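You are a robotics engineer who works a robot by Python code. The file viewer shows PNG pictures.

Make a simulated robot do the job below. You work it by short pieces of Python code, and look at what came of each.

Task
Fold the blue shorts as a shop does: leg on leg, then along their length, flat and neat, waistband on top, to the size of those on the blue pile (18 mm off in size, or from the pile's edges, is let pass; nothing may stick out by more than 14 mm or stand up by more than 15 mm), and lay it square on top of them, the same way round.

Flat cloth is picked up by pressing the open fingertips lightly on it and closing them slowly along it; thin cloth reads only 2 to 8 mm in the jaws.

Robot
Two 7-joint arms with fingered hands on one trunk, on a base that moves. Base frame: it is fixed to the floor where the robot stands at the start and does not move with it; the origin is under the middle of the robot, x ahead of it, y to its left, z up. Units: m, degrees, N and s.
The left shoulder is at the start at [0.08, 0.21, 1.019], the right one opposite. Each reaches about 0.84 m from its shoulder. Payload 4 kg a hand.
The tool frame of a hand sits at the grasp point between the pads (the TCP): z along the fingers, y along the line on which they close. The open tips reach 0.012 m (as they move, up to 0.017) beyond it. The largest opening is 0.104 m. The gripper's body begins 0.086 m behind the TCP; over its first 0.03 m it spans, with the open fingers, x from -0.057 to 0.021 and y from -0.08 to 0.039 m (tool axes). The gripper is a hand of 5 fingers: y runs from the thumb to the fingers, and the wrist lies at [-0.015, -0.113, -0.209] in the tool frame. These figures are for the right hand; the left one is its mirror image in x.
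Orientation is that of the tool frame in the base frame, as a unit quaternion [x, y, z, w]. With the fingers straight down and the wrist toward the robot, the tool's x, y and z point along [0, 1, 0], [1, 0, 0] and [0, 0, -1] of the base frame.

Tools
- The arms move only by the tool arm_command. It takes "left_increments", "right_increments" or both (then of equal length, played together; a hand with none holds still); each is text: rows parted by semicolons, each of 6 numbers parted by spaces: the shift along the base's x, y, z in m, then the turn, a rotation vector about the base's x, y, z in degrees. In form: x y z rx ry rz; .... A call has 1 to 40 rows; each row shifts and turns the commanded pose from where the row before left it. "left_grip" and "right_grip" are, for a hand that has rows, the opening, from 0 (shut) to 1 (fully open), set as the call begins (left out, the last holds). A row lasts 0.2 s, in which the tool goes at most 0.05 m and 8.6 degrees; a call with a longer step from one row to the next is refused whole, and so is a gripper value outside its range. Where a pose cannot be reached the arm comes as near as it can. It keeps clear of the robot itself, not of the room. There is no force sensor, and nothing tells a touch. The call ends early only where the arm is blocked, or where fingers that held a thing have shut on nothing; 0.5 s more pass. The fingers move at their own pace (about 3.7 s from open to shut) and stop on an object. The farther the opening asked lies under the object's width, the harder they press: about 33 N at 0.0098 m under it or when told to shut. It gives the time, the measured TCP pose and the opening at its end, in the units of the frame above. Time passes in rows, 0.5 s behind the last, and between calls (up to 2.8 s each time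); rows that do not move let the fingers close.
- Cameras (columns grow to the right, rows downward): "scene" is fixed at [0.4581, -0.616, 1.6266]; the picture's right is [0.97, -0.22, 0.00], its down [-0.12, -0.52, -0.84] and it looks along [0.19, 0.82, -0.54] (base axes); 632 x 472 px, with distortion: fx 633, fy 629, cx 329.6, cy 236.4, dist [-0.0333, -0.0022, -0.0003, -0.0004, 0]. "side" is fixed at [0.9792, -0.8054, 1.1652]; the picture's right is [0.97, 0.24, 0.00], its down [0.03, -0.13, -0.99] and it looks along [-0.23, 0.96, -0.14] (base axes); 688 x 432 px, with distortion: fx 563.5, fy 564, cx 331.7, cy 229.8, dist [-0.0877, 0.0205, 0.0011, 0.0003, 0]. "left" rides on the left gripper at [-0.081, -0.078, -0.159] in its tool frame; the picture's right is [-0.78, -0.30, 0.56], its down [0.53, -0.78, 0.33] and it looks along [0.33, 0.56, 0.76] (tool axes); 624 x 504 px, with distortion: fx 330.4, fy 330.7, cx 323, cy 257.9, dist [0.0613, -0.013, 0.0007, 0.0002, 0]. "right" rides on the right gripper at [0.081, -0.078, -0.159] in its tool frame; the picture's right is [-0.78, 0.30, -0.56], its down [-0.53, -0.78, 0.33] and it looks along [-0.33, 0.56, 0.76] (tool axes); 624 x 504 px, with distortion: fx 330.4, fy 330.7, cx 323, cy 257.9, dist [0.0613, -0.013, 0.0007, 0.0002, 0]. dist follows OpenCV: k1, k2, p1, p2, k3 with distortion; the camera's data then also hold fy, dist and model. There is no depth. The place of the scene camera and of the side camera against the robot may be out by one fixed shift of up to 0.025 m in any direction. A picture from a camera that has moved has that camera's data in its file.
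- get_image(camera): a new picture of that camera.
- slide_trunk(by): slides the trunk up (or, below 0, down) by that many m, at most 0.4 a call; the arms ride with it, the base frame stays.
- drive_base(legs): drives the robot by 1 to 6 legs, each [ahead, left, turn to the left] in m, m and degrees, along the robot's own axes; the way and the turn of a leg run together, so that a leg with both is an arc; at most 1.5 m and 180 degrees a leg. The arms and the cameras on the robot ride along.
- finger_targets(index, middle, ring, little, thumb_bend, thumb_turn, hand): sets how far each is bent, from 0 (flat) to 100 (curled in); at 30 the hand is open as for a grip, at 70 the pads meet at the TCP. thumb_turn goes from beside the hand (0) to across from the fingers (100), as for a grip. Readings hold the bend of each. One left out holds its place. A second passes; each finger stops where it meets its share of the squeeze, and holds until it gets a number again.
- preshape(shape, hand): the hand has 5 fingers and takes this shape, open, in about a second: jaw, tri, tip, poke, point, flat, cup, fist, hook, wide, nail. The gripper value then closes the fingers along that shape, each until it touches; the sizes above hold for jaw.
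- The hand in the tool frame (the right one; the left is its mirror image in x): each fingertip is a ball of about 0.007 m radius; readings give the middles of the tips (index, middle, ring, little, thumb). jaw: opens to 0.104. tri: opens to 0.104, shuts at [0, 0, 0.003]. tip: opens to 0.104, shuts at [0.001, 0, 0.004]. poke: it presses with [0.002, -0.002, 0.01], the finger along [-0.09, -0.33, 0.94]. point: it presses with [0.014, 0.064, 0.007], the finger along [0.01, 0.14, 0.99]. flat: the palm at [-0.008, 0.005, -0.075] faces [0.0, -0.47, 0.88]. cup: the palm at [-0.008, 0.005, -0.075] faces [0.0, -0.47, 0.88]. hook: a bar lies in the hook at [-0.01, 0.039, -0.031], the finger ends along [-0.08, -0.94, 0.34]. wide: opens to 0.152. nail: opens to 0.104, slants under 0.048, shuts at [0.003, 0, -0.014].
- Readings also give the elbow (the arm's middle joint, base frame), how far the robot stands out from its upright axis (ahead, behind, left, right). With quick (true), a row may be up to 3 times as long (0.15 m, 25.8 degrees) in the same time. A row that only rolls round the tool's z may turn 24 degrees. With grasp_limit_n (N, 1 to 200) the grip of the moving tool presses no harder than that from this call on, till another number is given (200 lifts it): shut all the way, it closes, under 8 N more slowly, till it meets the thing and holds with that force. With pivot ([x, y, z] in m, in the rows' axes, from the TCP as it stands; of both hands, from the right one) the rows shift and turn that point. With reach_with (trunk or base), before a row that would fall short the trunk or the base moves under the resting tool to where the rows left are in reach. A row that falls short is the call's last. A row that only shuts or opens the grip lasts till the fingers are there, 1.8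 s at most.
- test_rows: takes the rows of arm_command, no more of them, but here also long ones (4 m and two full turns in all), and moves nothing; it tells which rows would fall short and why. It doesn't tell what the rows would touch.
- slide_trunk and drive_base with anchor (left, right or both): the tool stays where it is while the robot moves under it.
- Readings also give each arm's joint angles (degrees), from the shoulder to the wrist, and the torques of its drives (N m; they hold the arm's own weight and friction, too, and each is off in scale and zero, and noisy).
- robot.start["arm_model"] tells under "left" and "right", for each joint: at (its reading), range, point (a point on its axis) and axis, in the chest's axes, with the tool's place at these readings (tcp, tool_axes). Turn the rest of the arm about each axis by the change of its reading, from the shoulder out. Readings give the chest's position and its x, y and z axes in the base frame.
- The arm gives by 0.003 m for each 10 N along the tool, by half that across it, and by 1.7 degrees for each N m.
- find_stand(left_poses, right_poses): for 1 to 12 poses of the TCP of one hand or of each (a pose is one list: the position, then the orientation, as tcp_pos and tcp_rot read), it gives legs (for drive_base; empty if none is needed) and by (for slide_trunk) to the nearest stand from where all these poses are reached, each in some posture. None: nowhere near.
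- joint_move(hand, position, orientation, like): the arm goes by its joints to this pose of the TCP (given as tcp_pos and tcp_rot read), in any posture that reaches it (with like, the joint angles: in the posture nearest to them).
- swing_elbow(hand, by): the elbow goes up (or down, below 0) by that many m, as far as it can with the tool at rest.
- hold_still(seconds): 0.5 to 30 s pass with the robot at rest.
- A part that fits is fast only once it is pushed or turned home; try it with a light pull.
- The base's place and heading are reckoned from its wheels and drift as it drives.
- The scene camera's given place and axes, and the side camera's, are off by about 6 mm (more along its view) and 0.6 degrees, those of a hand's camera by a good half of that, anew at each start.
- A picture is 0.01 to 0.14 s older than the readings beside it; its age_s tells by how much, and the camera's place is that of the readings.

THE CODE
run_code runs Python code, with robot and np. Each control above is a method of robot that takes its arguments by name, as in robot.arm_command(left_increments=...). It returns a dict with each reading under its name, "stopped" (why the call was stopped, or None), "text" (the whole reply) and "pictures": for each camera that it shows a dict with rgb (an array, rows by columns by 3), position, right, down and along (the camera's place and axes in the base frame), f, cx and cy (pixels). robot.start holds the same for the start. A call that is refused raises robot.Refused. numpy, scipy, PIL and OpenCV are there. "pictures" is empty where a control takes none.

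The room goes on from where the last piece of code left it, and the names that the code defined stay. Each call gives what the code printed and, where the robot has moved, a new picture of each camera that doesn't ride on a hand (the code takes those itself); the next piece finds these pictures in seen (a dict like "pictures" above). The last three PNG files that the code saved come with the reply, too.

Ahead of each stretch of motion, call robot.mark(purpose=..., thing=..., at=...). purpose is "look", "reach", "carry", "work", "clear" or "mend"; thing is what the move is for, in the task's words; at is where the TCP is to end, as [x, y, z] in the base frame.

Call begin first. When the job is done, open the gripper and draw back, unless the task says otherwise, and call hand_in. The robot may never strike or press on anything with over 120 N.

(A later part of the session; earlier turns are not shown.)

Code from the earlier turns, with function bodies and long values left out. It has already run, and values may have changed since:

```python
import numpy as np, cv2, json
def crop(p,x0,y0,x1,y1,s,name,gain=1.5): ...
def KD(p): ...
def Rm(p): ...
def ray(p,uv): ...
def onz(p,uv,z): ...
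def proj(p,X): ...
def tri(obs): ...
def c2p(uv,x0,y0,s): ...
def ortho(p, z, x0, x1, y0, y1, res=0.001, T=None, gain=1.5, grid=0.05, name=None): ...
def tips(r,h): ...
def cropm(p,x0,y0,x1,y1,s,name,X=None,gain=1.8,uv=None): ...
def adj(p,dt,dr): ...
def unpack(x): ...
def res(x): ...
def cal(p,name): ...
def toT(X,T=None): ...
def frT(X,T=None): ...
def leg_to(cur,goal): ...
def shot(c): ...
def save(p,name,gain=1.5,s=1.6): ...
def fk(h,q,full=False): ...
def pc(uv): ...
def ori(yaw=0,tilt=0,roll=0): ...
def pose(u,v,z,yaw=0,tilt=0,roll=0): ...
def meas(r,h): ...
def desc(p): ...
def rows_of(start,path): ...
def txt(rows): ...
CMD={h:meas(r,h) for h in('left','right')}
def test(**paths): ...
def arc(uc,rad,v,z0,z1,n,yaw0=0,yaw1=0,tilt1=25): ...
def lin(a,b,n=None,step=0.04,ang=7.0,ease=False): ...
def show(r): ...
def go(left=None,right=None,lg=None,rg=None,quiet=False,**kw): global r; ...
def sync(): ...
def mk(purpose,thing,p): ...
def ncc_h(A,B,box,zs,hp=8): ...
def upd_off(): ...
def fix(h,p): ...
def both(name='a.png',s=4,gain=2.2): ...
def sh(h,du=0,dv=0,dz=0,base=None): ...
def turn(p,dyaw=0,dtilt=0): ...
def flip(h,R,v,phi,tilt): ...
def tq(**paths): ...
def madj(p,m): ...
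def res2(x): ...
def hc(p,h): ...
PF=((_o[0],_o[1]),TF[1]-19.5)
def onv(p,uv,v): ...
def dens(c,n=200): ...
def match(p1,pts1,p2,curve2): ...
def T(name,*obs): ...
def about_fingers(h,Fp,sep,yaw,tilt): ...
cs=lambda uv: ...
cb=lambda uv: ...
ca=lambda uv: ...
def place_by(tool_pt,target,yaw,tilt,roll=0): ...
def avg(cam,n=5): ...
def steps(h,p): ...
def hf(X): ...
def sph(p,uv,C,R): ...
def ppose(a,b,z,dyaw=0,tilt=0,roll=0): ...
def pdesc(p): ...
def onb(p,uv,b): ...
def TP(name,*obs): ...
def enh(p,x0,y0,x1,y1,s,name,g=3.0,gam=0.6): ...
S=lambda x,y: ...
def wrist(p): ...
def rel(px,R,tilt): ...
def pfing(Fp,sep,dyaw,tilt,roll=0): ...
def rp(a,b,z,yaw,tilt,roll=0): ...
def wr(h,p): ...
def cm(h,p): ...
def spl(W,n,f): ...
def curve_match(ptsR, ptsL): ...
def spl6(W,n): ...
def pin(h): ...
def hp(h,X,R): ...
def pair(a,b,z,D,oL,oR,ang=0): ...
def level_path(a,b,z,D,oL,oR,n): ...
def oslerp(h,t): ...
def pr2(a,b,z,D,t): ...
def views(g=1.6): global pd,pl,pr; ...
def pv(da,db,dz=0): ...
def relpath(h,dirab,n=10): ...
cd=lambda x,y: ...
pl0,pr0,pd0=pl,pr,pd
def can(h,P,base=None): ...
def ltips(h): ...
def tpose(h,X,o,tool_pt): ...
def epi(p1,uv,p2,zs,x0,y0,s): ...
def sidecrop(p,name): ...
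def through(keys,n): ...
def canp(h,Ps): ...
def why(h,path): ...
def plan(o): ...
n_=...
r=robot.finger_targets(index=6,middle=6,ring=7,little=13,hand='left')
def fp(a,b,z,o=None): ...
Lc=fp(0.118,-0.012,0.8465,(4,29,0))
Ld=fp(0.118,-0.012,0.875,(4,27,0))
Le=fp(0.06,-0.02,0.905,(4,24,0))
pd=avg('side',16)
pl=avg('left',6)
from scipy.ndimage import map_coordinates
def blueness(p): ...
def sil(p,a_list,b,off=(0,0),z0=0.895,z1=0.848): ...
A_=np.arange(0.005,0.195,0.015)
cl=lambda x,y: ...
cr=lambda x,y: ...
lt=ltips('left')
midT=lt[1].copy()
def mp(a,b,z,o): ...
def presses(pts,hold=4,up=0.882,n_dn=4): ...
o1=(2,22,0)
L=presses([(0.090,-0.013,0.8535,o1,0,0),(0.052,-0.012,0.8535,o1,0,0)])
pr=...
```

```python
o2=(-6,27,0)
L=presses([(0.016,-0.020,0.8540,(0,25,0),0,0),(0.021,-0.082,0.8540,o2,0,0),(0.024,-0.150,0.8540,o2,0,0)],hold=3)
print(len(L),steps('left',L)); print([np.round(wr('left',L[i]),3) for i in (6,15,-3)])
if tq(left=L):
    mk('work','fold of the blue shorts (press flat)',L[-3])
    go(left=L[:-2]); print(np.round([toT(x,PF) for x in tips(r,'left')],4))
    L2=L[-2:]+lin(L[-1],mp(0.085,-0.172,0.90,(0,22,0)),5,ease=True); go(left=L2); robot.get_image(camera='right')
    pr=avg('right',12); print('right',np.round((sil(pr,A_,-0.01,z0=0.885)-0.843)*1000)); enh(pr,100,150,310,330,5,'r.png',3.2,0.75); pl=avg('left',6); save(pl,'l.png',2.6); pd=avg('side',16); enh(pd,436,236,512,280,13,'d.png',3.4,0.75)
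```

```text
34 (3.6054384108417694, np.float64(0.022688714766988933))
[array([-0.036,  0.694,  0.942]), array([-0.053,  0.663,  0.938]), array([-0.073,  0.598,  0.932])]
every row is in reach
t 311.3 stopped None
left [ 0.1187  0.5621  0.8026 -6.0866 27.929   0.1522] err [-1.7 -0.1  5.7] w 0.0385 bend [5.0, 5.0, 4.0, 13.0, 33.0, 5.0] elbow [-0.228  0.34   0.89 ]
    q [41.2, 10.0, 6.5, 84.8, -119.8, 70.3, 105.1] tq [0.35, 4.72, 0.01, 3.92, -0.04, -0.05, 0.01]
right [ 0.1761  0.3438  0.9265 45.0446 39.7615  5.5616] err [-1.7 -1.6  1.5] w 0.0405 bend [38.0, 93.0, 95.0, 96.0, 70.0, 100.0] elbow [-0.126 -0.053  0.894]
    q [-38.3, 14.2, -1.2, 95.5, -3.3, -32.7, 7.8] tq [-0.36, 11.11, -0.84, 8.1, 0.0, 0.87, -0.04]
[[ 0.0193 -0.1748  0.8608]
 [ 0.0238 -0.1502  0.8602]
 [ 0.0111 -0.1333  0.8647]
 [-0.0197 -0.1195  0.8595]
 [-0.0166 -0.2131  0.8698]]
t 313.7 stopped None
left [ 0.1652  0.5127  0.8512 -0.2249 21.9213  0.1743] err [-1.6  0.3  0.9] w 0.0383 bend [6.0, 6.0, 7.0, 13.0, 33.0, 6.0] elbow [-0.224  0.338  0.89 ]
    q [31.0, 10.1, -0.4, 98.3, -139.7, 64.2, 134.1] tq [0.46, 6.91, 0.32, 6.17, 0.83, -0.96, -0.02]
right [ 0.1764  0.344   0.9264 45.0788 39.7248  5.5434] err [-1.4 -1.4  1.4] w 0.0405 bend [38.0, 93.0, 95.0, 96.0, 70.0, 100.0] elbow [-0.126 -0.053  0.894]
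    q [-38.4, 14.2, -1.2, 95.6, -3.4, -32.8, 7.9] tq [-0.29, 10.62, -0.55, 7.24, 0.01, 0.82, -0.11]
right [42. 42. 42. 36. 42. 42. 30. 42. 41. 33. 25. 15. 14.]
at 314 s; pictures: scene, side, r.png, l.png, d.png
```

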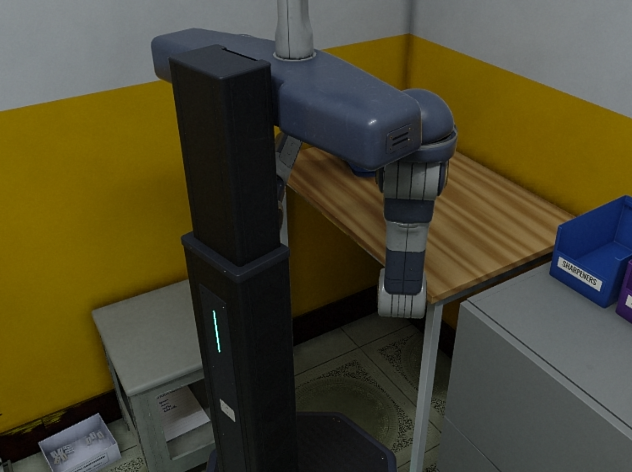

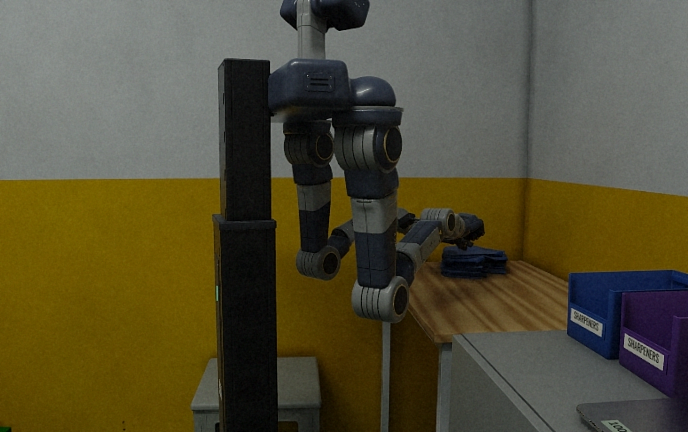

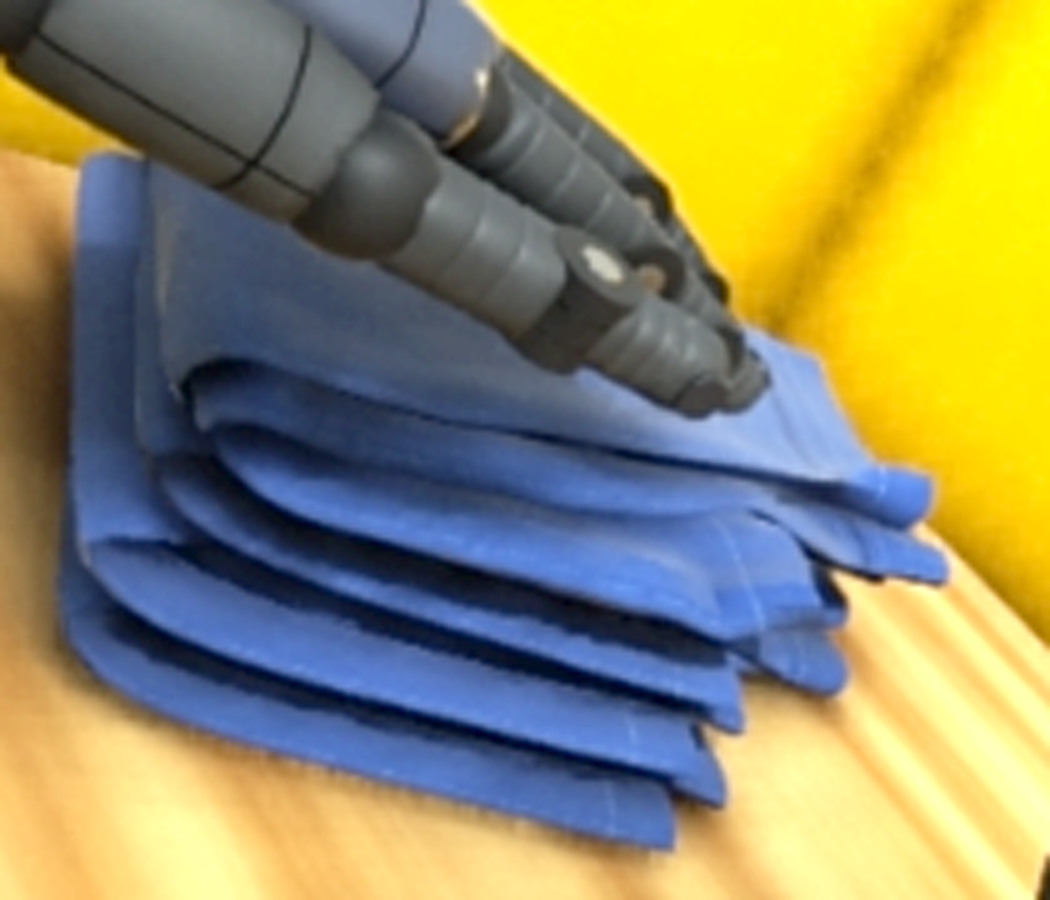

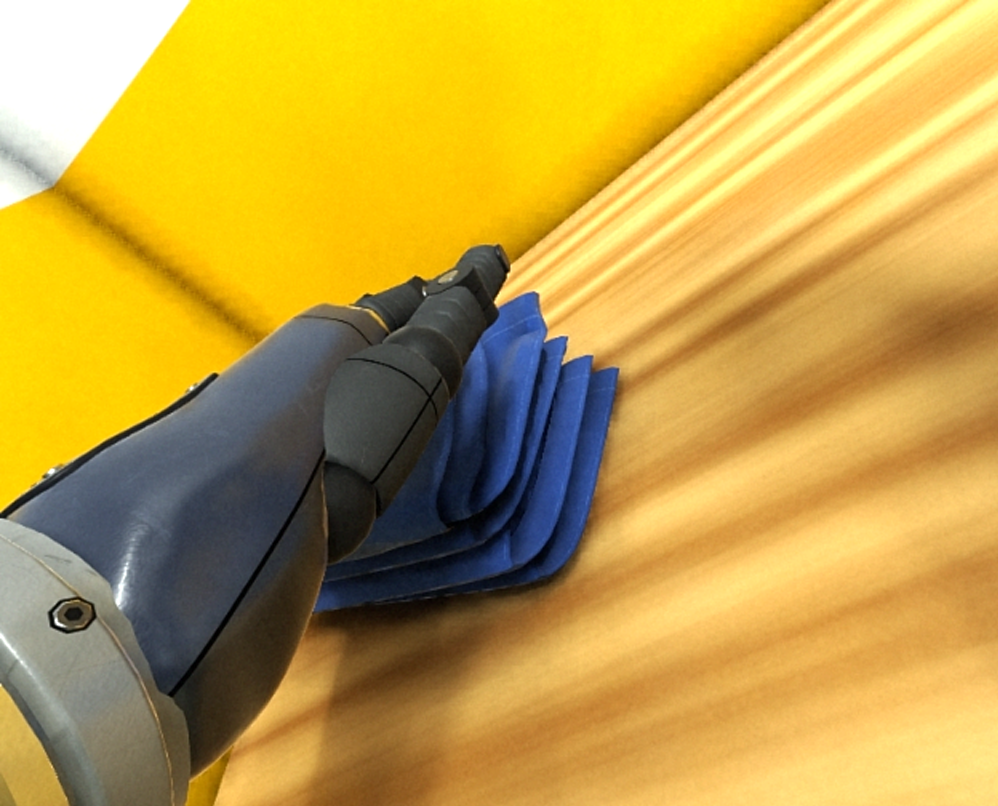

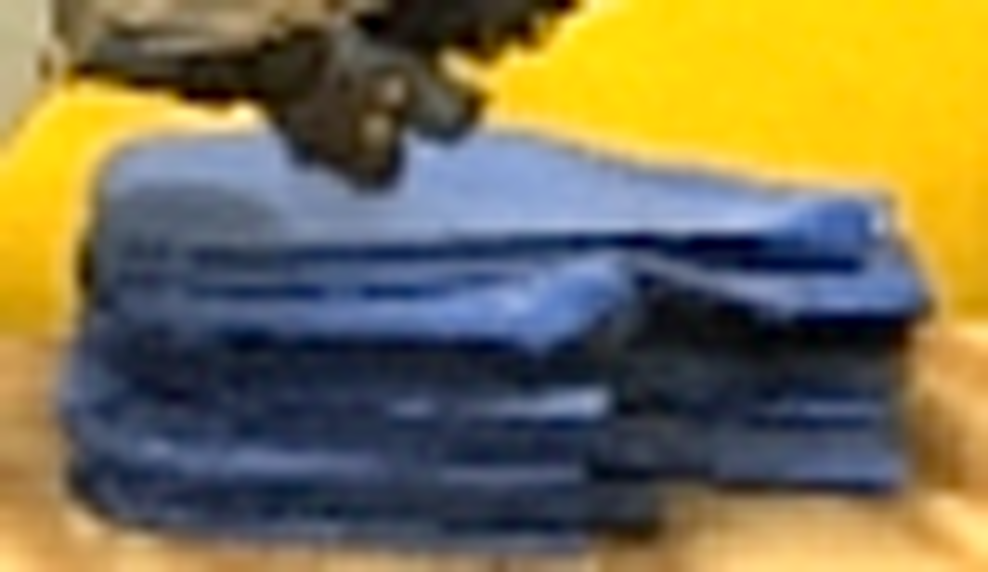

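```python
o3=(0,23,0)
L=presses([(0.122,-0.172,0.8530,o3,0.008,0),(0.174,-0.134,0.8520,o3,0,-0.006)],hold=4,up=0.888,n_dn=6)
print(len(L),steps('left',L))
if tq(left=L):
    mk('work','hem end and waistband corner of the blue shorts (press flat)',L[-3])
    go(left=L[:-2]); print(np.round([toT(x,PF) for x in tips(r,'left')],4))
    VL=rp(0.075,-0.075,0.945,2,14,0)
    L2=L[-2:]+lin(L[-1],VL,8,ease=True); print(steps('left',L2)); go(left=L2); robot.get_image(camera='right')
    pr=avg('right',16); print('right',np.round((sil(pr,A_,-0.01,z0=0.885)-0.843)*1000)); enh(pr,100,150,310,330,5,'r.png',3.2,0.75); pl=avg('left',8); save(pl,'l.png',2.6); pd=avg('side',16); enh(pd,436,236,512,280,13,'d.png',3.4,0.75)
```

```text
29 (0.500001924111341, np.float64(0.022705848487901883))
every row is in reach
t 319.2 stopped None
left [ 0.2631  0.5199  0.8046 -0.0788 23.5598  0.0433] err [-1.1  1.4  3.8] w 0.0383 bend [6.0, 4.0, 6.0, 12.0, 33.0, 6.0] elbow [-0.174  0.371  0.903]
    q [24.1, 21.8, -2.9, 73.7, -138.3, 47.3, 131.8] tq [0.13, 7.46, 0.01, 4.72, 0.2, -0.02, 0.04]
right [ 0.1763  0.3439  0.9265 45.0446 39.7615  5.5616] err [-1.6 -1.5  1.5] w 0.0405 bend [38.0, 93.0, 95.0, 96.0, 70.0, 100.0] elbow [-0.126 -0.053  0.894]
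    q [-38.4, 14.2, -1.2, 95.6, -3.4, -32.7, 7.9] tq [0.11, 10.87, -0.4, 7.79, 0.03, 0.85, -0.07]
[[ 0.1719 -0.1561  0.8562]
 [ 0.1741 -0.133   0.8576]
 [ 0.1591 -0.1171  0.8567]
 [ 0.1295 -0.1054  0.8584]
 [ 0.1415 -0.1989  0.8696]]
(1.397036970879146, np.float64(0.022403807532816282))
t 321.6 stopped None
left [ 0.2736  0.6194  0.9464  2.0157 13.7708 -0.1103] err [-1.   0.6  1.4] w 0.0383 bend [6.0, 6.0, 7.0, 13.0, 33.0, 6.0] elbow [-0.091  0.459  0.977]
    q [30.1, 49.0, -2.2, 66.4, -148.3, 73.6, 144.6] tq [0.66, 14.26, 0.65, 5.74, 0.55, -0.91, 0.01]
right [ 0.1765  0.3442  0.9264 45.0788 39.7248  5.5434] err [-1.4 -1.2  1.4] w 0.0405 bend [38.0, 93.0, 95.0, 96.0, 70.0, 100.0] elbow [-0.126 -0.054  0.893]
    q [-38.4, 14.1, -1.2, 95.7, -3.5, -32.8, 7.9] tq [-0.17, 10.19, -0.54, 7.62, 0.01, 0.79, -0.13]
right [22. 23. 25. 26. 27. 27. 27. 25. 21. 18. 17. 15. 14.]
at 322 s; pictures: scene, side, r.png, l.png, d.png
```

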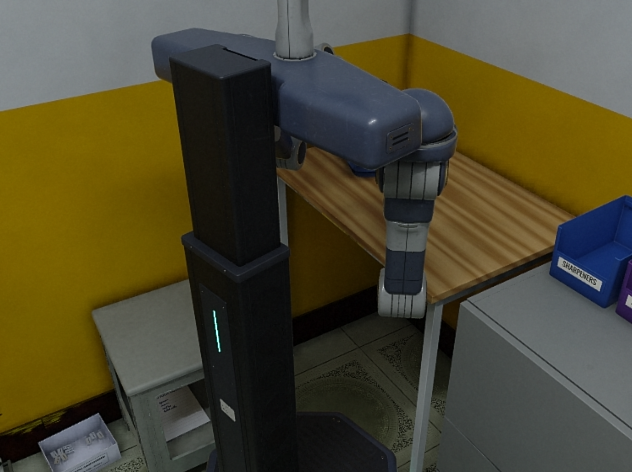

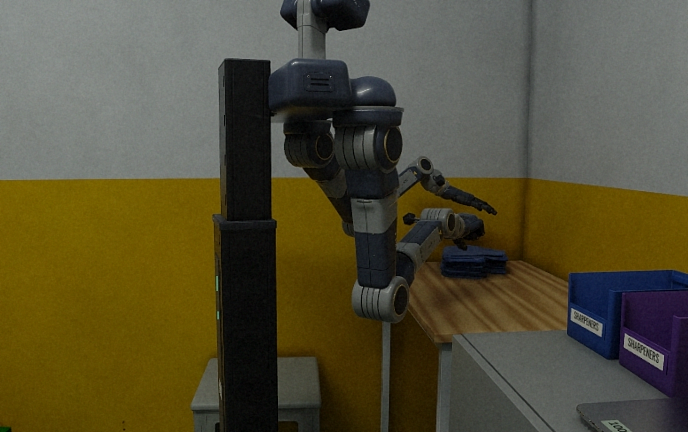

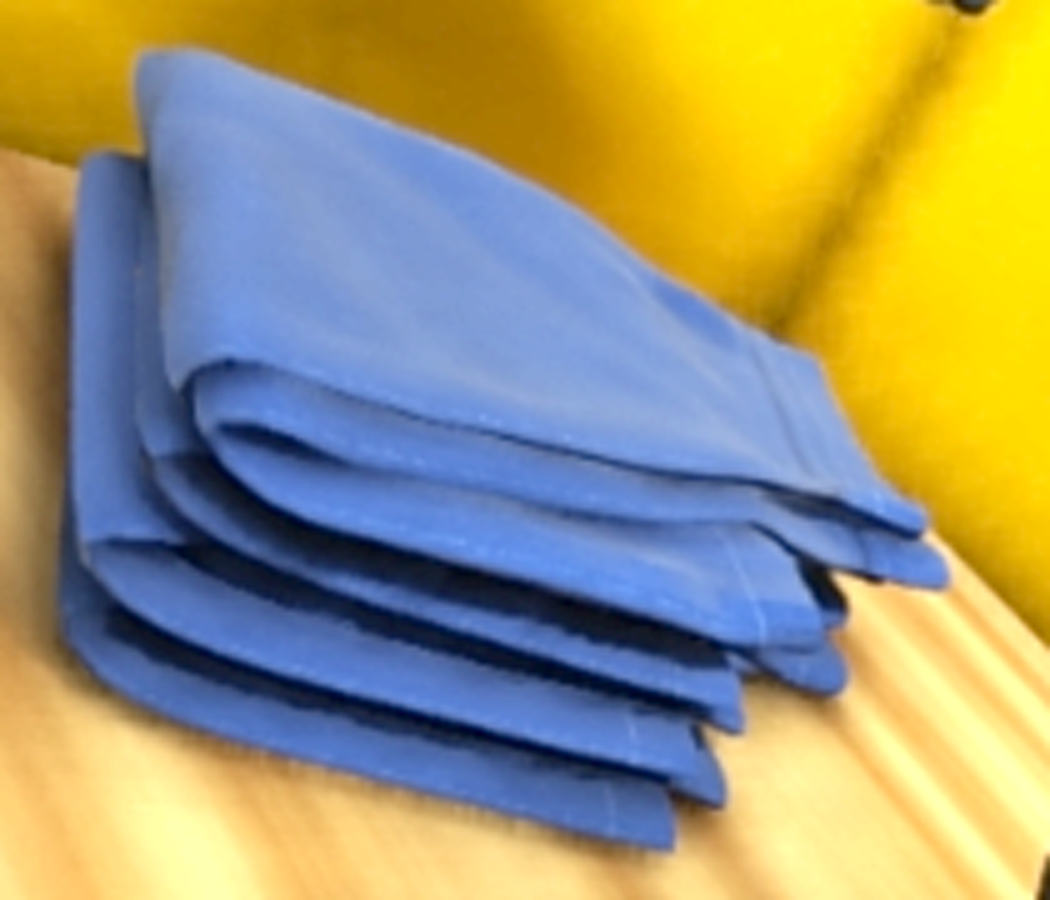

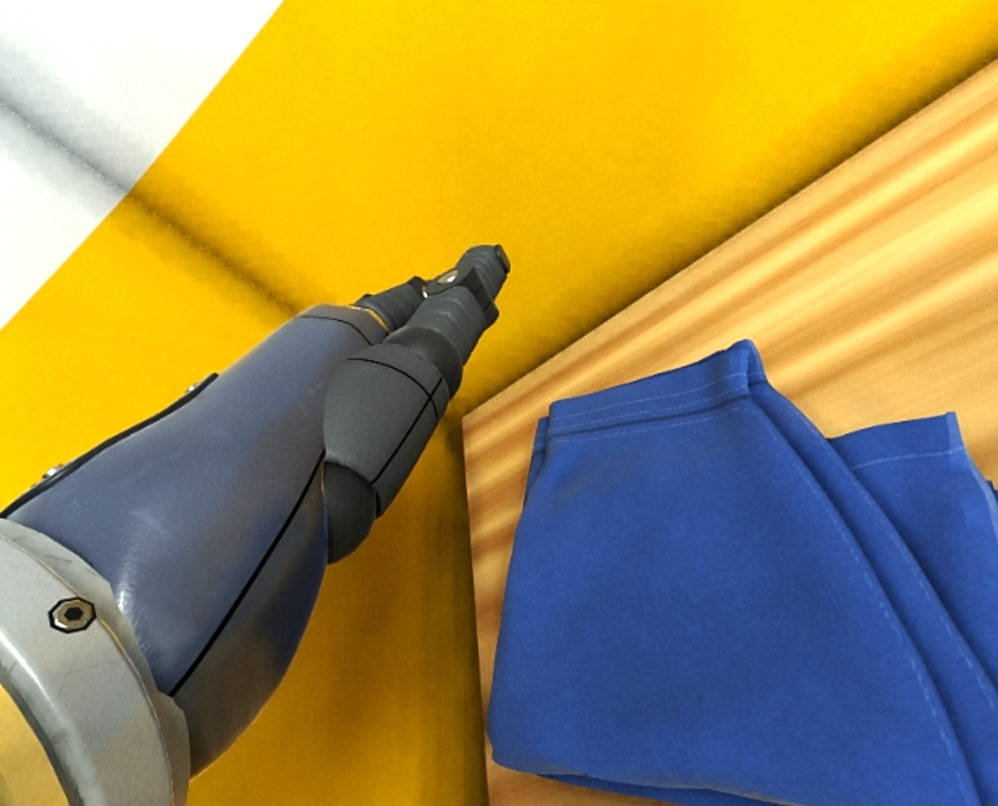

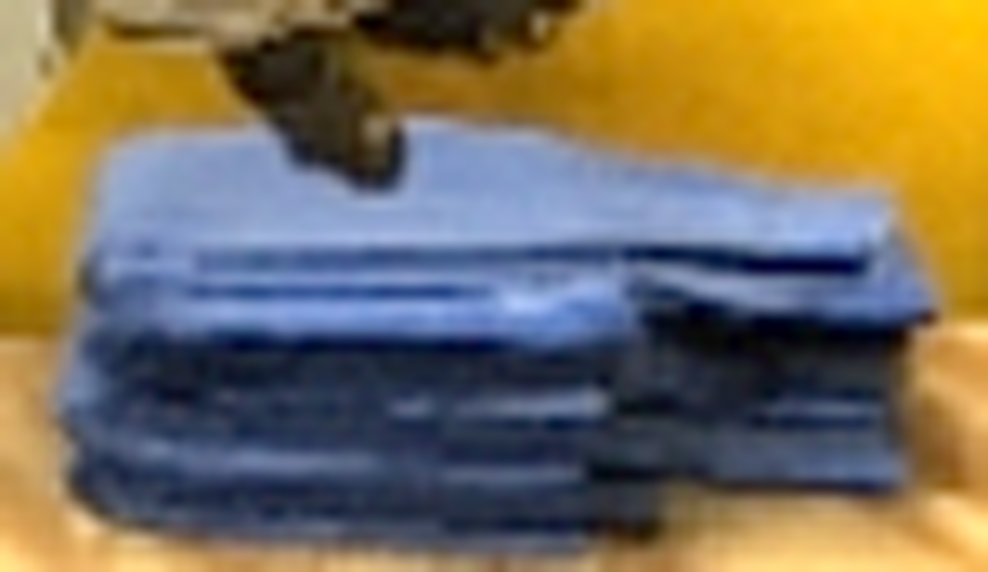

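```python
pl=avg('left',16); pr=avg('right',24)
enh(pl,290,195,624,504,3.1,'l.png',3,0.75); enh(pr,215,215,305,305,11,'r.png',3.6,0.75); ortho(pl,0.857,-0.04,0.24,-0.24,0.04,0.0003,PF,gain=3,name='o.png'); print(toT(pl['position'],PF),toT(pr['position'],PF))
```

```text
[-0.0073 -0.1933  1.0831] [-0.0612 -0.4889  1.0031]
at 322 s; pictures: l.png, r.png, o.png
```

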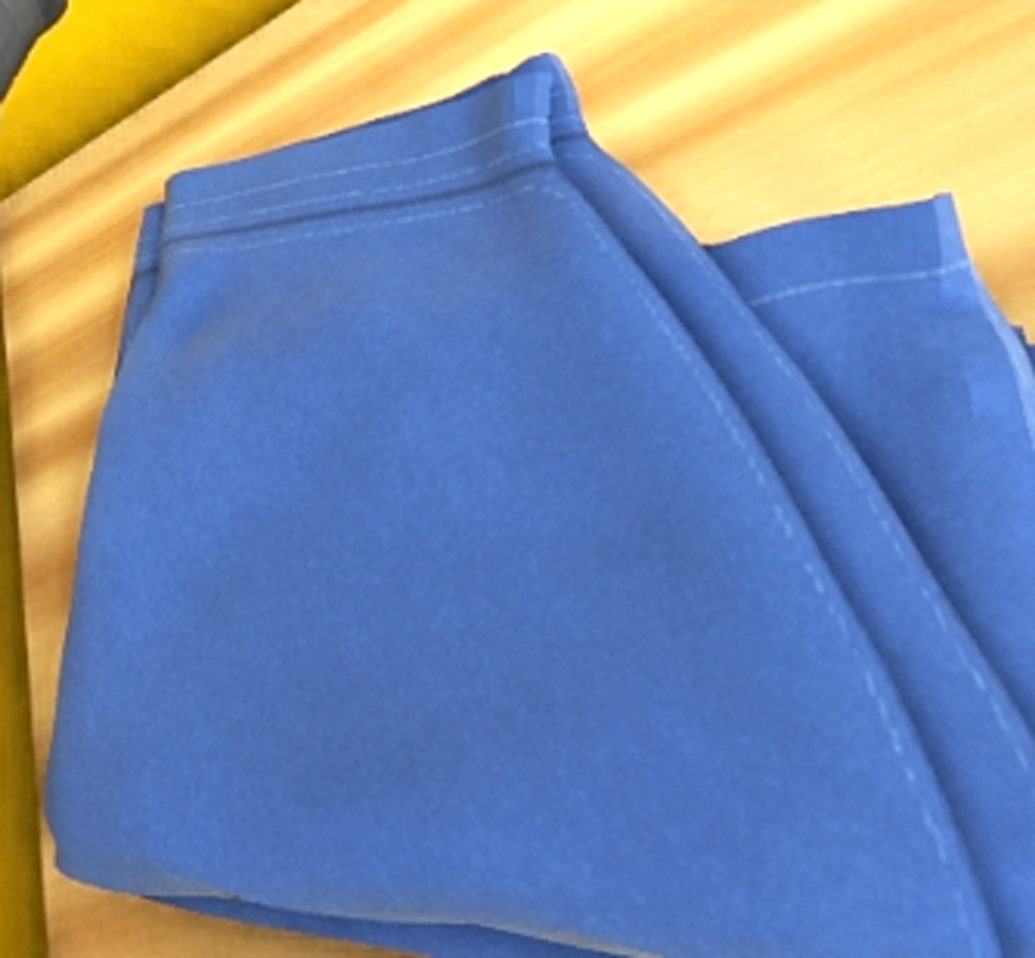

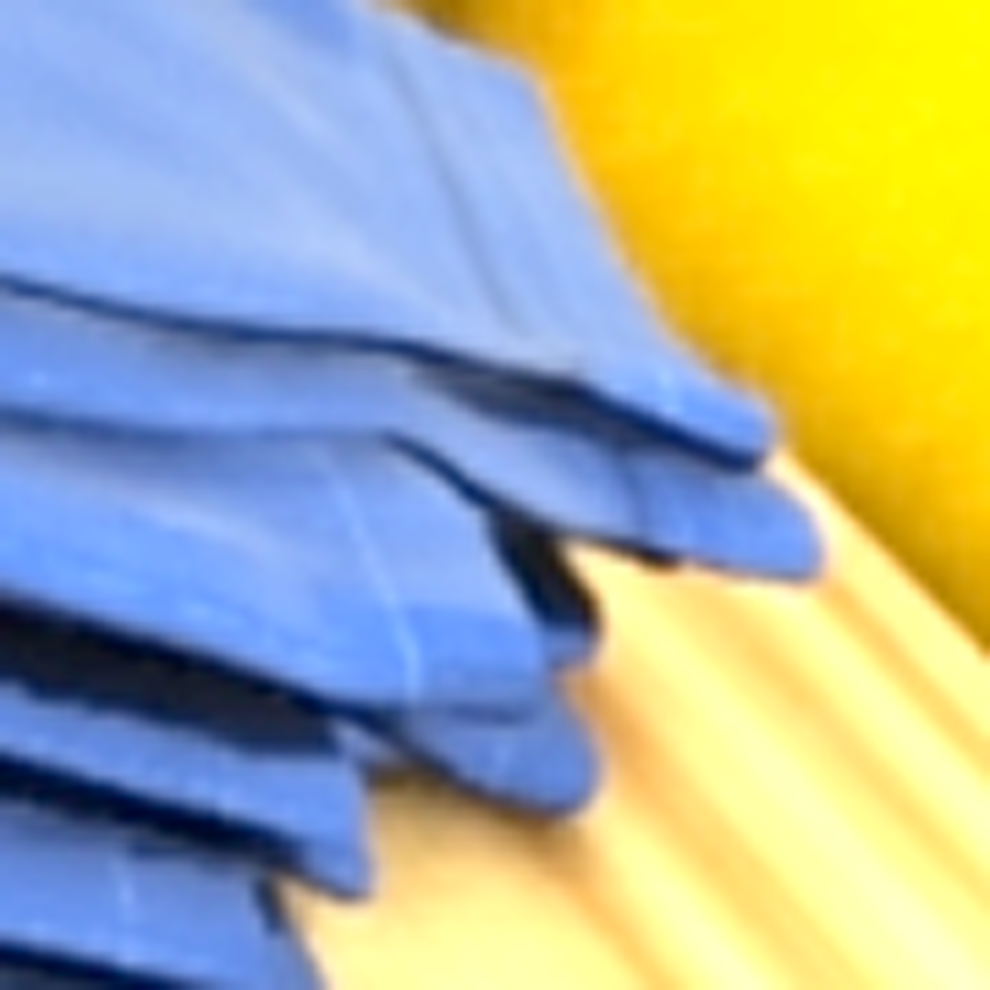

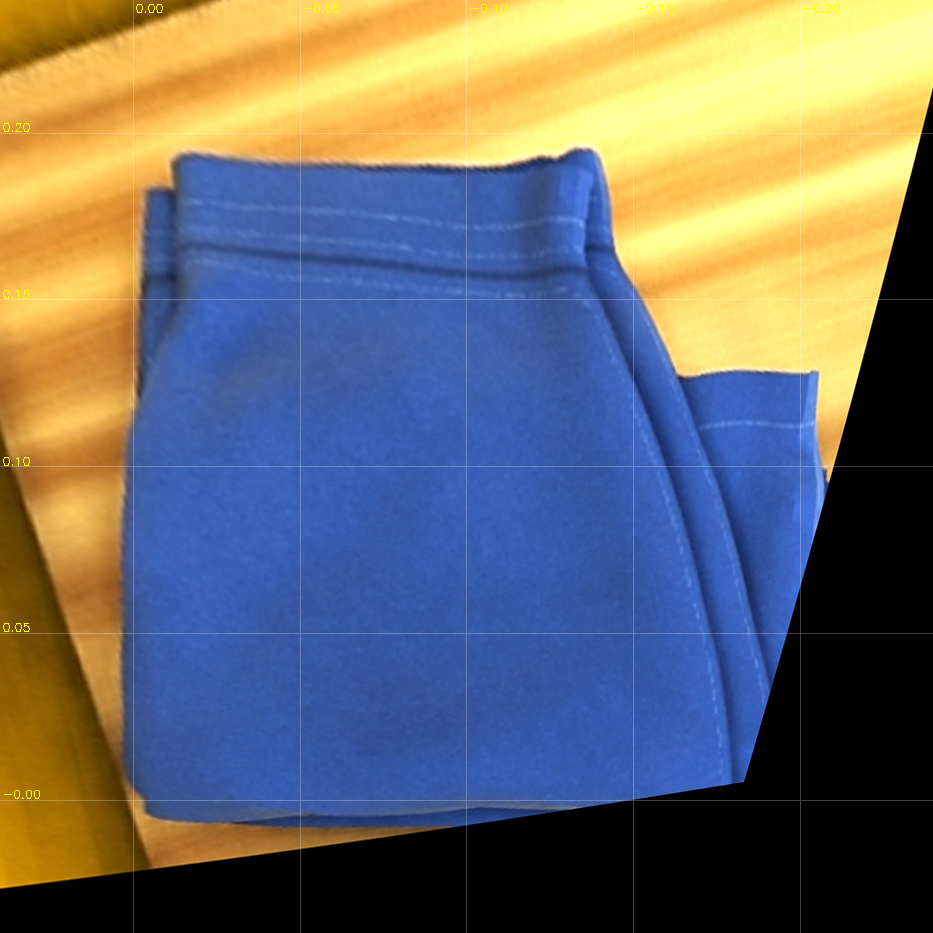

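```python
upd_off(); base_prof=sil(pr,A_,-0.01,z0=0.885)
o1=(2,24,0)
L=presses([(0.106,-0.005,0.8520,o1,0,0.008),(0.082,-0.003,0.8525,o1,0,0.008)],hold=4,up=0.880,n_dn=5)
print(len(L),steps('left',L),np.round(wr('left',L[-1]),3))
if tq(left=L):
    mk('work','centre fold of the blue shorts (press flat)',L[-3])
    go(left=L[:-2]); print(np.round([toT(x,PF) for x in tips(r,'left')],4))
    L2=L[-2:]+lin(L[-1],mp(0.06,-0.011,0.895,o1),2); go(left=L2); robot.get_image(camera='right')
    pr=avg('right',16); print(np.round(A_,3)); print('before',np.round((base_prof-0.843)*1000,1)); print('right ',np.round((sil(pr,A_,-0.01,z0=0.880)-0.843)*1000,1)); enh(pr,100,150,310,330,5,'r.png',3.2,0.75)
```

```text
29 (1.6666730803711225, np.float64(0.02473863375370596)) [0.033 0.678 0.973]
every row is in reach
t 327.0 stopped None
left [ 0.2203  0.67    0.8033  1.5876 24.5837  0.2699] err [-1.6  0.8  3.2] w 0.0383 bend [4.0, 5.0, 7.0, 13.0, 33.0, 6.0] elbow [-0.148  0.435  0.932]
    q [38.5, 35.0, 3.8, 54.1, -126.2, 56.6, 109.3] tq [0.63, 10.55, 0.18, 4.85, 0.13, -0.35, -0.01]
right [ 0.1762  0.344   0.9266 45.0446 39.7615  5.5616] err [-1.6 -1.4  1.6] w 0.0405 bend [38.0, 93.0, 95.0, 96.0, 70.0, 100.0] elbow [-0.126 -0.054  0.894]
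    q [-38.4, 14.2, -1.2, 95.6, -3.4, -32.7, 7.9] tq [-0.34, 11.11, -0.3, 7.83, -0.06, 0.85, -0.06]
[[ 0.0814 -0.0272  0.8586]
 [ 0.0828 -0.0035  0.8577]
 [ 0.0662  0.01    0.8555]
 [ 0.0351  0.0215  0.8576]
 [ 0.0509 -0.071   0.8687]]
t 328.9 stopped None
left [ 0.1971  0.67    0.8446  1.6638 23.7565  0.2357] err [-1.4  1.   2. ] w 0.0383 bend [6.0, 6.0, 7.0, 13.0, 33.0, 6.0] elbow [-0.155  0.432  0.927]
    q [39.8, 33.6, 5.0, 65.1, -130.8, 64.5, 116.7] tq [0.54, 12.63, 0.33, 6.1, 0.91, -0.46, 0.06]
right [ 0.1765  0.3442  0.9265 45.0788 39.7248  5.5434] err [-1.4 -1.2  1.5] w 0.0405 bend [38.0, 93.0, 95.0, 96.0, 70.0, 100.0] elbow [-0.126 -0.053  0.893]
    q [-38.4, 14.2, -1.2, 95.8, -3.4, -33.0, 7.9] tq [-0.23, 10.71, -0.61, 7.61, 0.04, 0.91, -0.06]
[0.005 0.02  0.035 0.05  0.065 0.08  0.095 0.11  0.125 0.14  0.155 0.17  0.185]
before [21.9 23.1 24.6 25.5 26.7 27.3 26.7 24.9 21.  18.3 16.8 14.7 14.1]
right  [21.7 22.3 23.8 24.1 23.5 22.6 22.3 21.4 19.9 19.3 18.1 14.8 14.2]
at 329 s; pictures: scene, side, r.png
```

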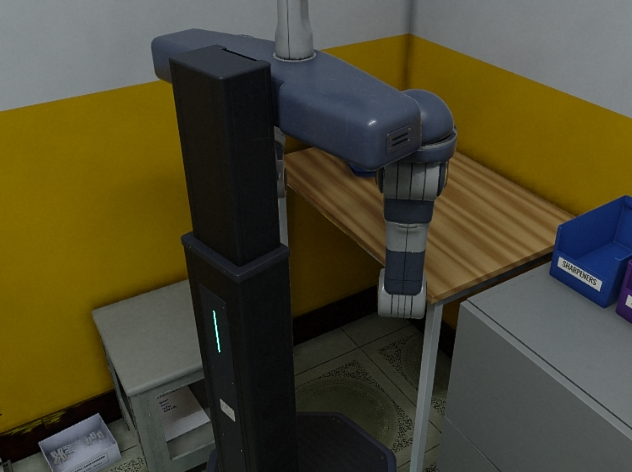

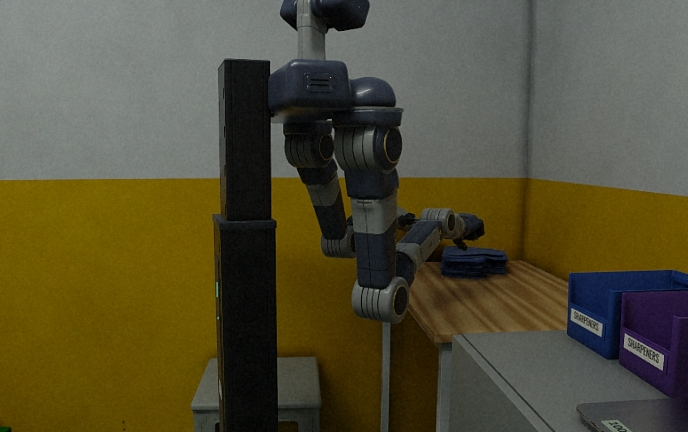

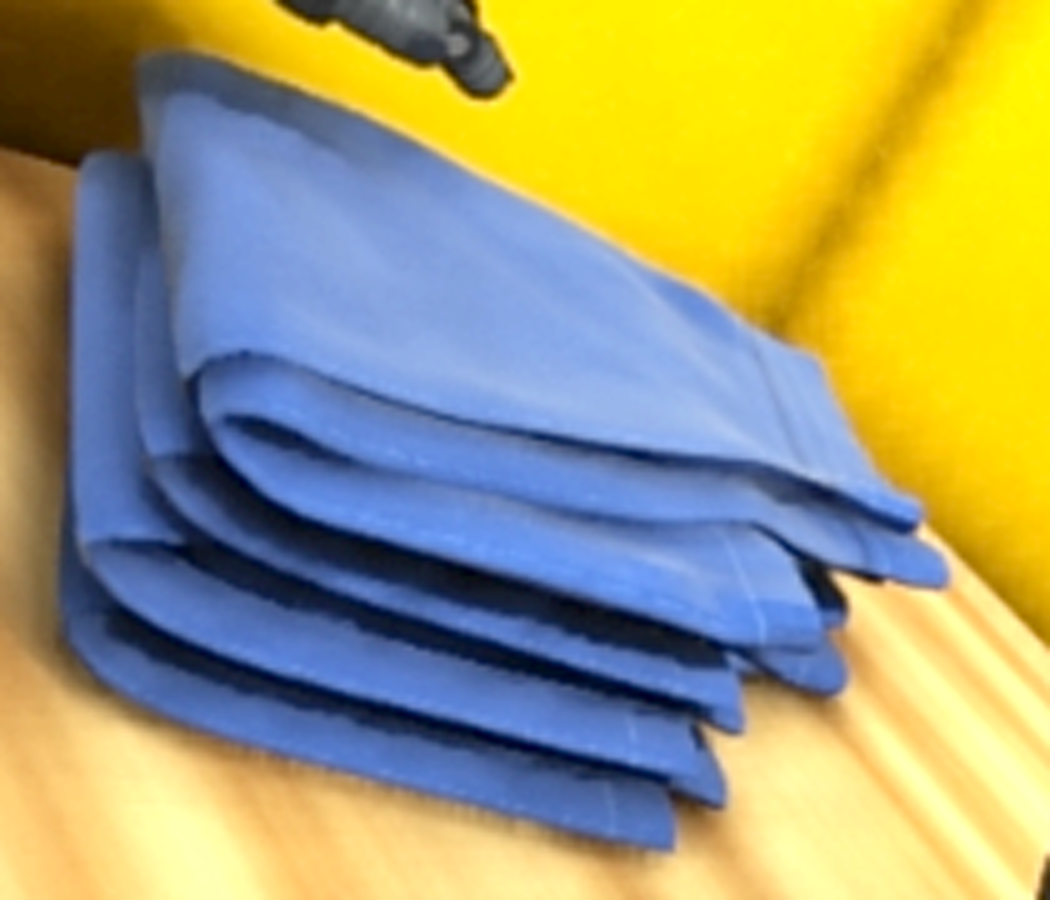

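```python
L=presses([(0.057,-0.003,0.8525,o1,0,0.006),(0.032,-0.003,0.8525,o1,0,0.006)],hold=3,up=0.878,n_dn=5)
print(len(L),steps('left',L),np.round(wr('left',L[-1]),3))
if tq(left=L):
    go(left=L[:-2]); print(np.round([toT(x,PF) for x in tips(r,'left')],4))
    VL=rp(0.06,-0.075,0.955,2,12,0)
    L2=L[-2:]+lin(L[-1],VL,10,ease=True); print(steps('left',L2)); mk('clear','blue shorts',VL); go(left=L2); robot.get_image(camera='right')
    pr=avg('right',24); pl=avg('left',16); pd=avg('side',16)
    print(np.round(A_,3)); print('right ',np.round((sil(pr,A_,-0.01,z0=0.880)-0.843)*1000,1)); enh(pr,100,150,310,330,5,'r.png',3.2,0.75); enh(pl,290,195,624,504,3.1,'l.png',3,0.75); ortho(pl,0.857,-0.04,0.24,-0.24,0.04,0.0003,PF,gain=3,name='o.png')
```

```text
23 (0.0, np.float64(0.017378147196982788)) [-0.014  0.694  0.971]
every row is in reach
t 333.2 stopped None
left [ 0.1729  0.6866  0.8047  1.6668 24.5338  0.349 ] err [-1.8  0.7  4.6] w 0.0383 bend [4.0, 5.0, 7.0, 13.0, 33.0, 6.0] elbow [-0.165  0.432  0.924]
    q [43.3, 32.4, 6.0, 58.8, -126.0, 63.2, 106.8] tq [0.64, 10.36, 0.24, 4.97, 0.32, -0.4, -0.02]
right [ 0.1762  0.344   0.9265 45.0446 39.7615  5.5616] err [-1.6 -1.4  1.5] w 0.0405 bend [38.0, 93.0, 95.0, 96.0, 70.0, 100.0] elbow [-0.126 -0.053  0.893]
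    q [-38.4, 14.2, -1.2, 95.7, -3.3, -32.9, 7.8] tq [-0.32, 11.24, -0.42, 7.7, -0.02, 0.82, -0.04]
[[ 0.0298 -0.0287  0.8594]
 [ 0.0326 -0.0042  0.8577]
 [ 0.016   0.0099  0.8569]
 [-0.0152  0.0213  0.859 ]
 [ 0.0008 -0.0711  0.87  ]]
(1.4616464112190855, np.float64(0.020372171615125285))
t 336.2 stopped None
left [ 0.2588  0.6244  0.9576  2.054  12.1003 -0.1431] err [-1.8  0.6  2.6] w 0.0383 bend [6.0, 6.0, 7.0, 13.0, 33.0, 6.0] elbow [-0.094  0.469  0.981]
    q [32.3, 50.1, -3.9, 68.3, -147.9, 77.5, 146.1] tq [0.64, 13.83, 1.03, 5.92, 0.64, -1.03, -0.02]
right [ 0.1764  0.3442  0.9264 45.0788 39.7248  5.5434] err [-1.5 -1.2  1.4] w 0.0405 bend [38.0, 93.0, 95.0, 96.0, 70.0, 100.0] elbow [-0.126 -0.054  0.893]
    q [-38.4, 14.1, -1.2, 95.8, -3.5, -33.0, 7.9] tq [-0.5, 11.07, -0.41, 7.89, -0.04, 0.86, -0.08]
[0.005 0.02  0.035 0.05  0.065 0.08  0.095 0.11  0.125 0.14  0.155 0.17  0.185]
right  [21.4 21.7 22.3 23.5 24.1 24.1 23.5 22.  20.2 19.3 18.4 15.1 14.2]
at 336 s; pictures: scene, side, r.png, l.png, o.png
```

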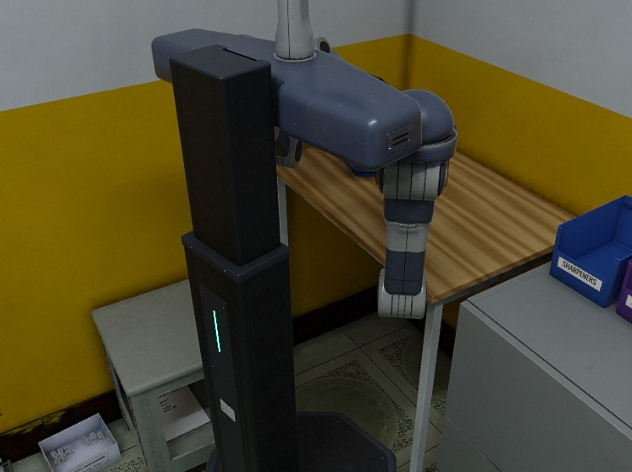

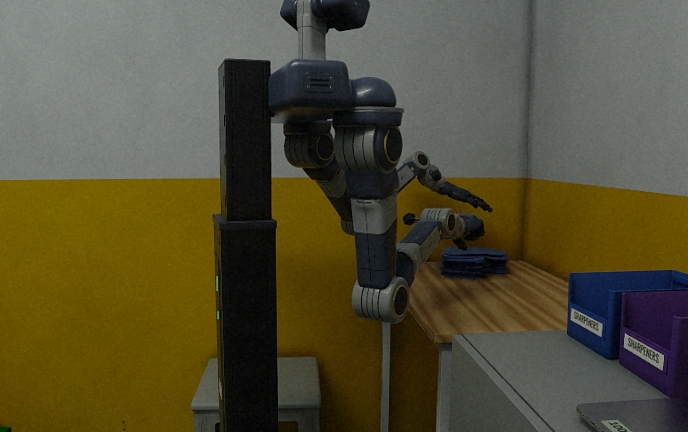

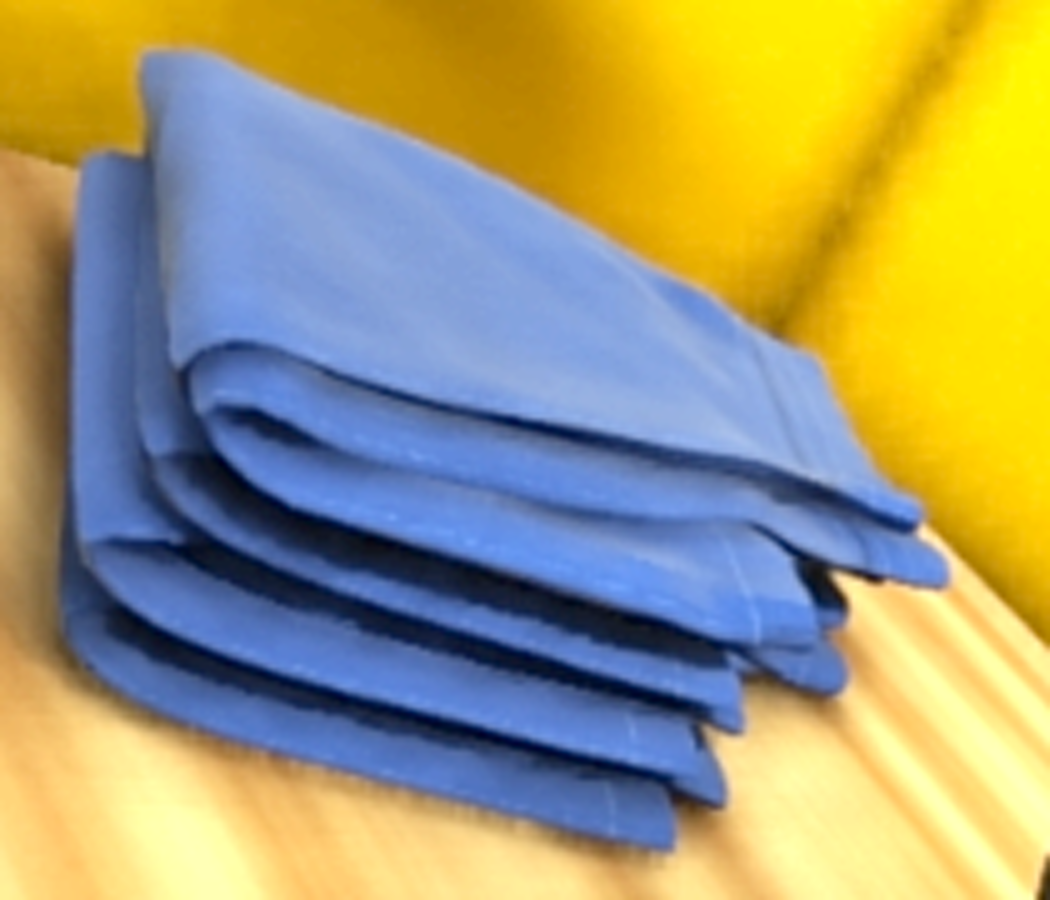

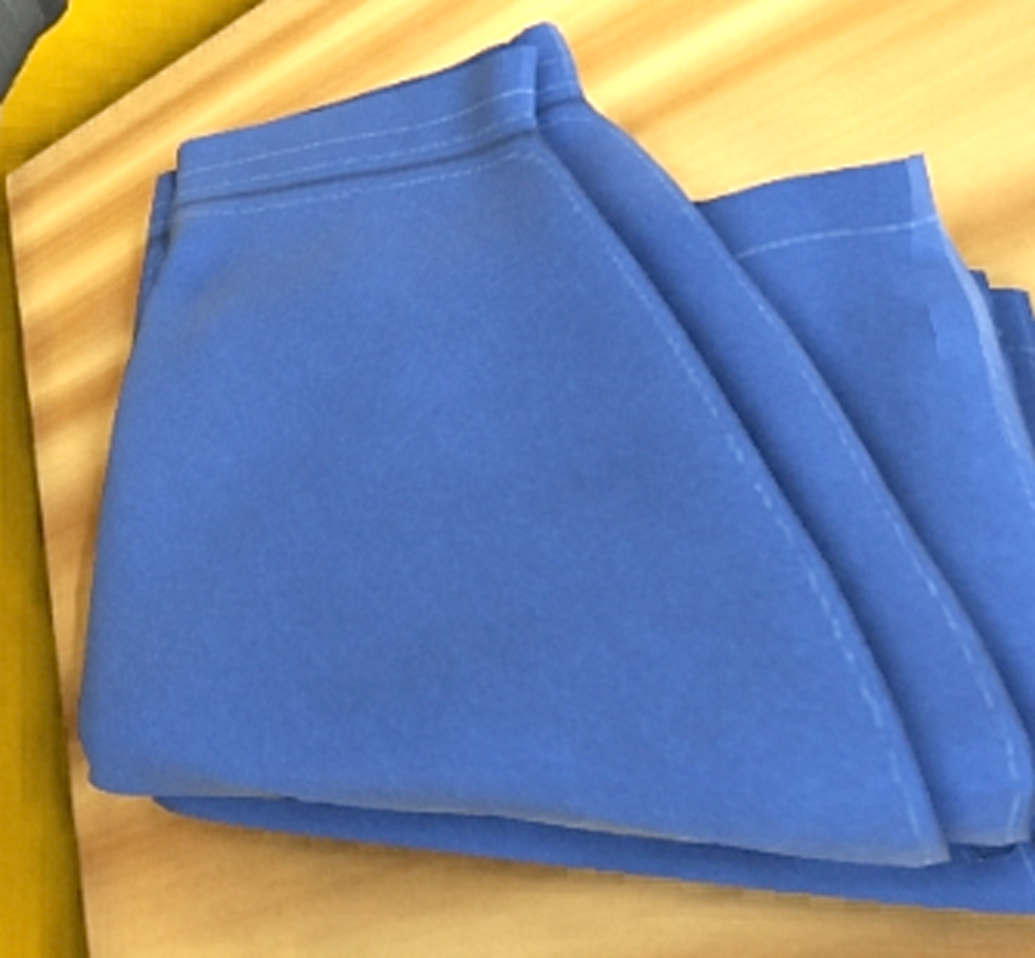

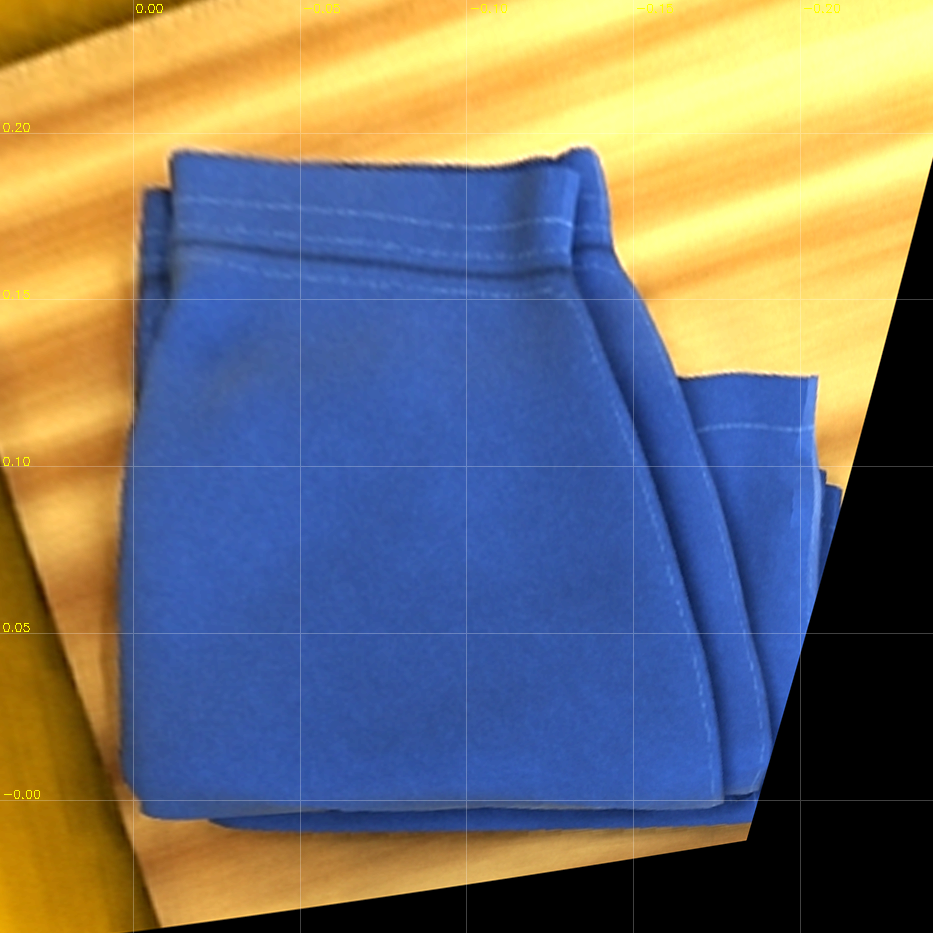

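```python
cl=lambda x,y:(pl,c2p((x,y),290,195,3.1)); cr=lambda x,y:(pr,c2p((x,y),100,150,5))
def curve3d(ptsL,ptsR):
    C=np.array([c2p(q,100,150,5) for q in ptsR],float); t=np.linspace(0,1,len(C)); tt=np.linspace(0,1,600); C=np.c_[np.interp(tt,t,C[:,0]),np.interp(tt,t,C[:,1])]
    for q in ptsL:
        best=None
        for z in np.arange(0.845,0.885,0.0003):
            X=onz(*cl(*q),z)[0]; uv=np.array(proj(pr,X)).ravel(); e=np.min(np.linalg.norm(C-uv,axis=1))
            if best is None or e<best[0]: best=(e,toT(X,PF))
        print(np.round(best[1][:2],3),'h',round((best[1][2]-0.843)*1000,1),'res',round(best[0],2))
print('top side edge'); curve3d([(941,820),(915,750),(870,645),(800,520),(720,395),(650,290),(590,200),(540,135),(537,90),(536,50)],[(185,368),(210,347),(245,338),(285,346),(335,368),(400,392),(470,408),(560,420),(650,443),(700,452),(770,462),(840,490),(880,500),(918,510)])
print('hem end'); curve3d([(720,200),(800,180),(860,166),(915,156)],[(752,523),(790,555),(803,595),(818,625)])
TP('FO outer',cl(948,860),cr(186,370)); TP('FO inner',cl(1024,838),cr(212,408)); TP('WC',cl(180,142),cr(816,355)); TP('top corner',cl(536,45),cr(918,505)); TP('inner corner',cl(548,24),cr(946,570)); TP('hem',cl(921,155),cr(820,632)); TP('FC',cl(90,785),cr(140,68)); TP('pile WC',cl(157,176),(pd,np.array(proj(pd,frT([0.196,0.011,0.842],PF))).ravel()))
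print('pile WC onz',np.round(toT(onz(*cl(157,176),0.842)[0],PF),4))
enh(pd,436,236,512,280,13,'d.png',3.4,0.75)
```

```text
top side edge
[ 0.004 -0.178] h 21.5 res 0.08
[ 0.013 -0.177] h 25.1 res 0.05
[ 0.028 -0.175] h 23.3 res 0.11
[ 0.05 -0.17] h 22.7 res 0.09
[ 0.075 -0.162] h 24.5 res 0.11
[ 0.101 -0.153] h 23.6 res 0.1
[ 0.127 -0.144] h 24.8 res 0.1
[ 0.152 -0.134] h 21.2 res 0.0
[ 0.165 -0.135] h 22.7 res 0.09
[ 0.177 -0.136] h 24.8 res 0.07
hem end
[ 0.124 -0.169] h 17.9 res 0.03
[ 0.122 -0.185] h 22.4 res 0.1
[ 0.124 -0.195] h 19.4 res 0.03
[ 0.124 -0.204] h 19.4 res 0.05
FO outer [-0.0001 -0.177   0.857 ] [0.0009 0.0009]
FO inner [ 0.0041 -0.1873  0.8564] [0.0009 0.0009]
WC [ 0.194  -0.0127  0.8582] [0.0002 0.0002]
top corner [ 0.1768 -0.1369  0.8696] [0.0004 0.0004]
inner corner [ 0.196  -0.1373  0.8548] [0.0002 0.0002]
hem [ 0.1264 -0.2053  0.859 ] [0.0007 0.0007]
FC [-0.0039  0.0022  0.8501] [0.0004 0.0004]
pile WC [0.1957 0.0087 0.8422] [0.0003 0.0003]
pile WC onz [0.1954 0.0087 0.842 ]
at 336 s; pictures: d.png
```

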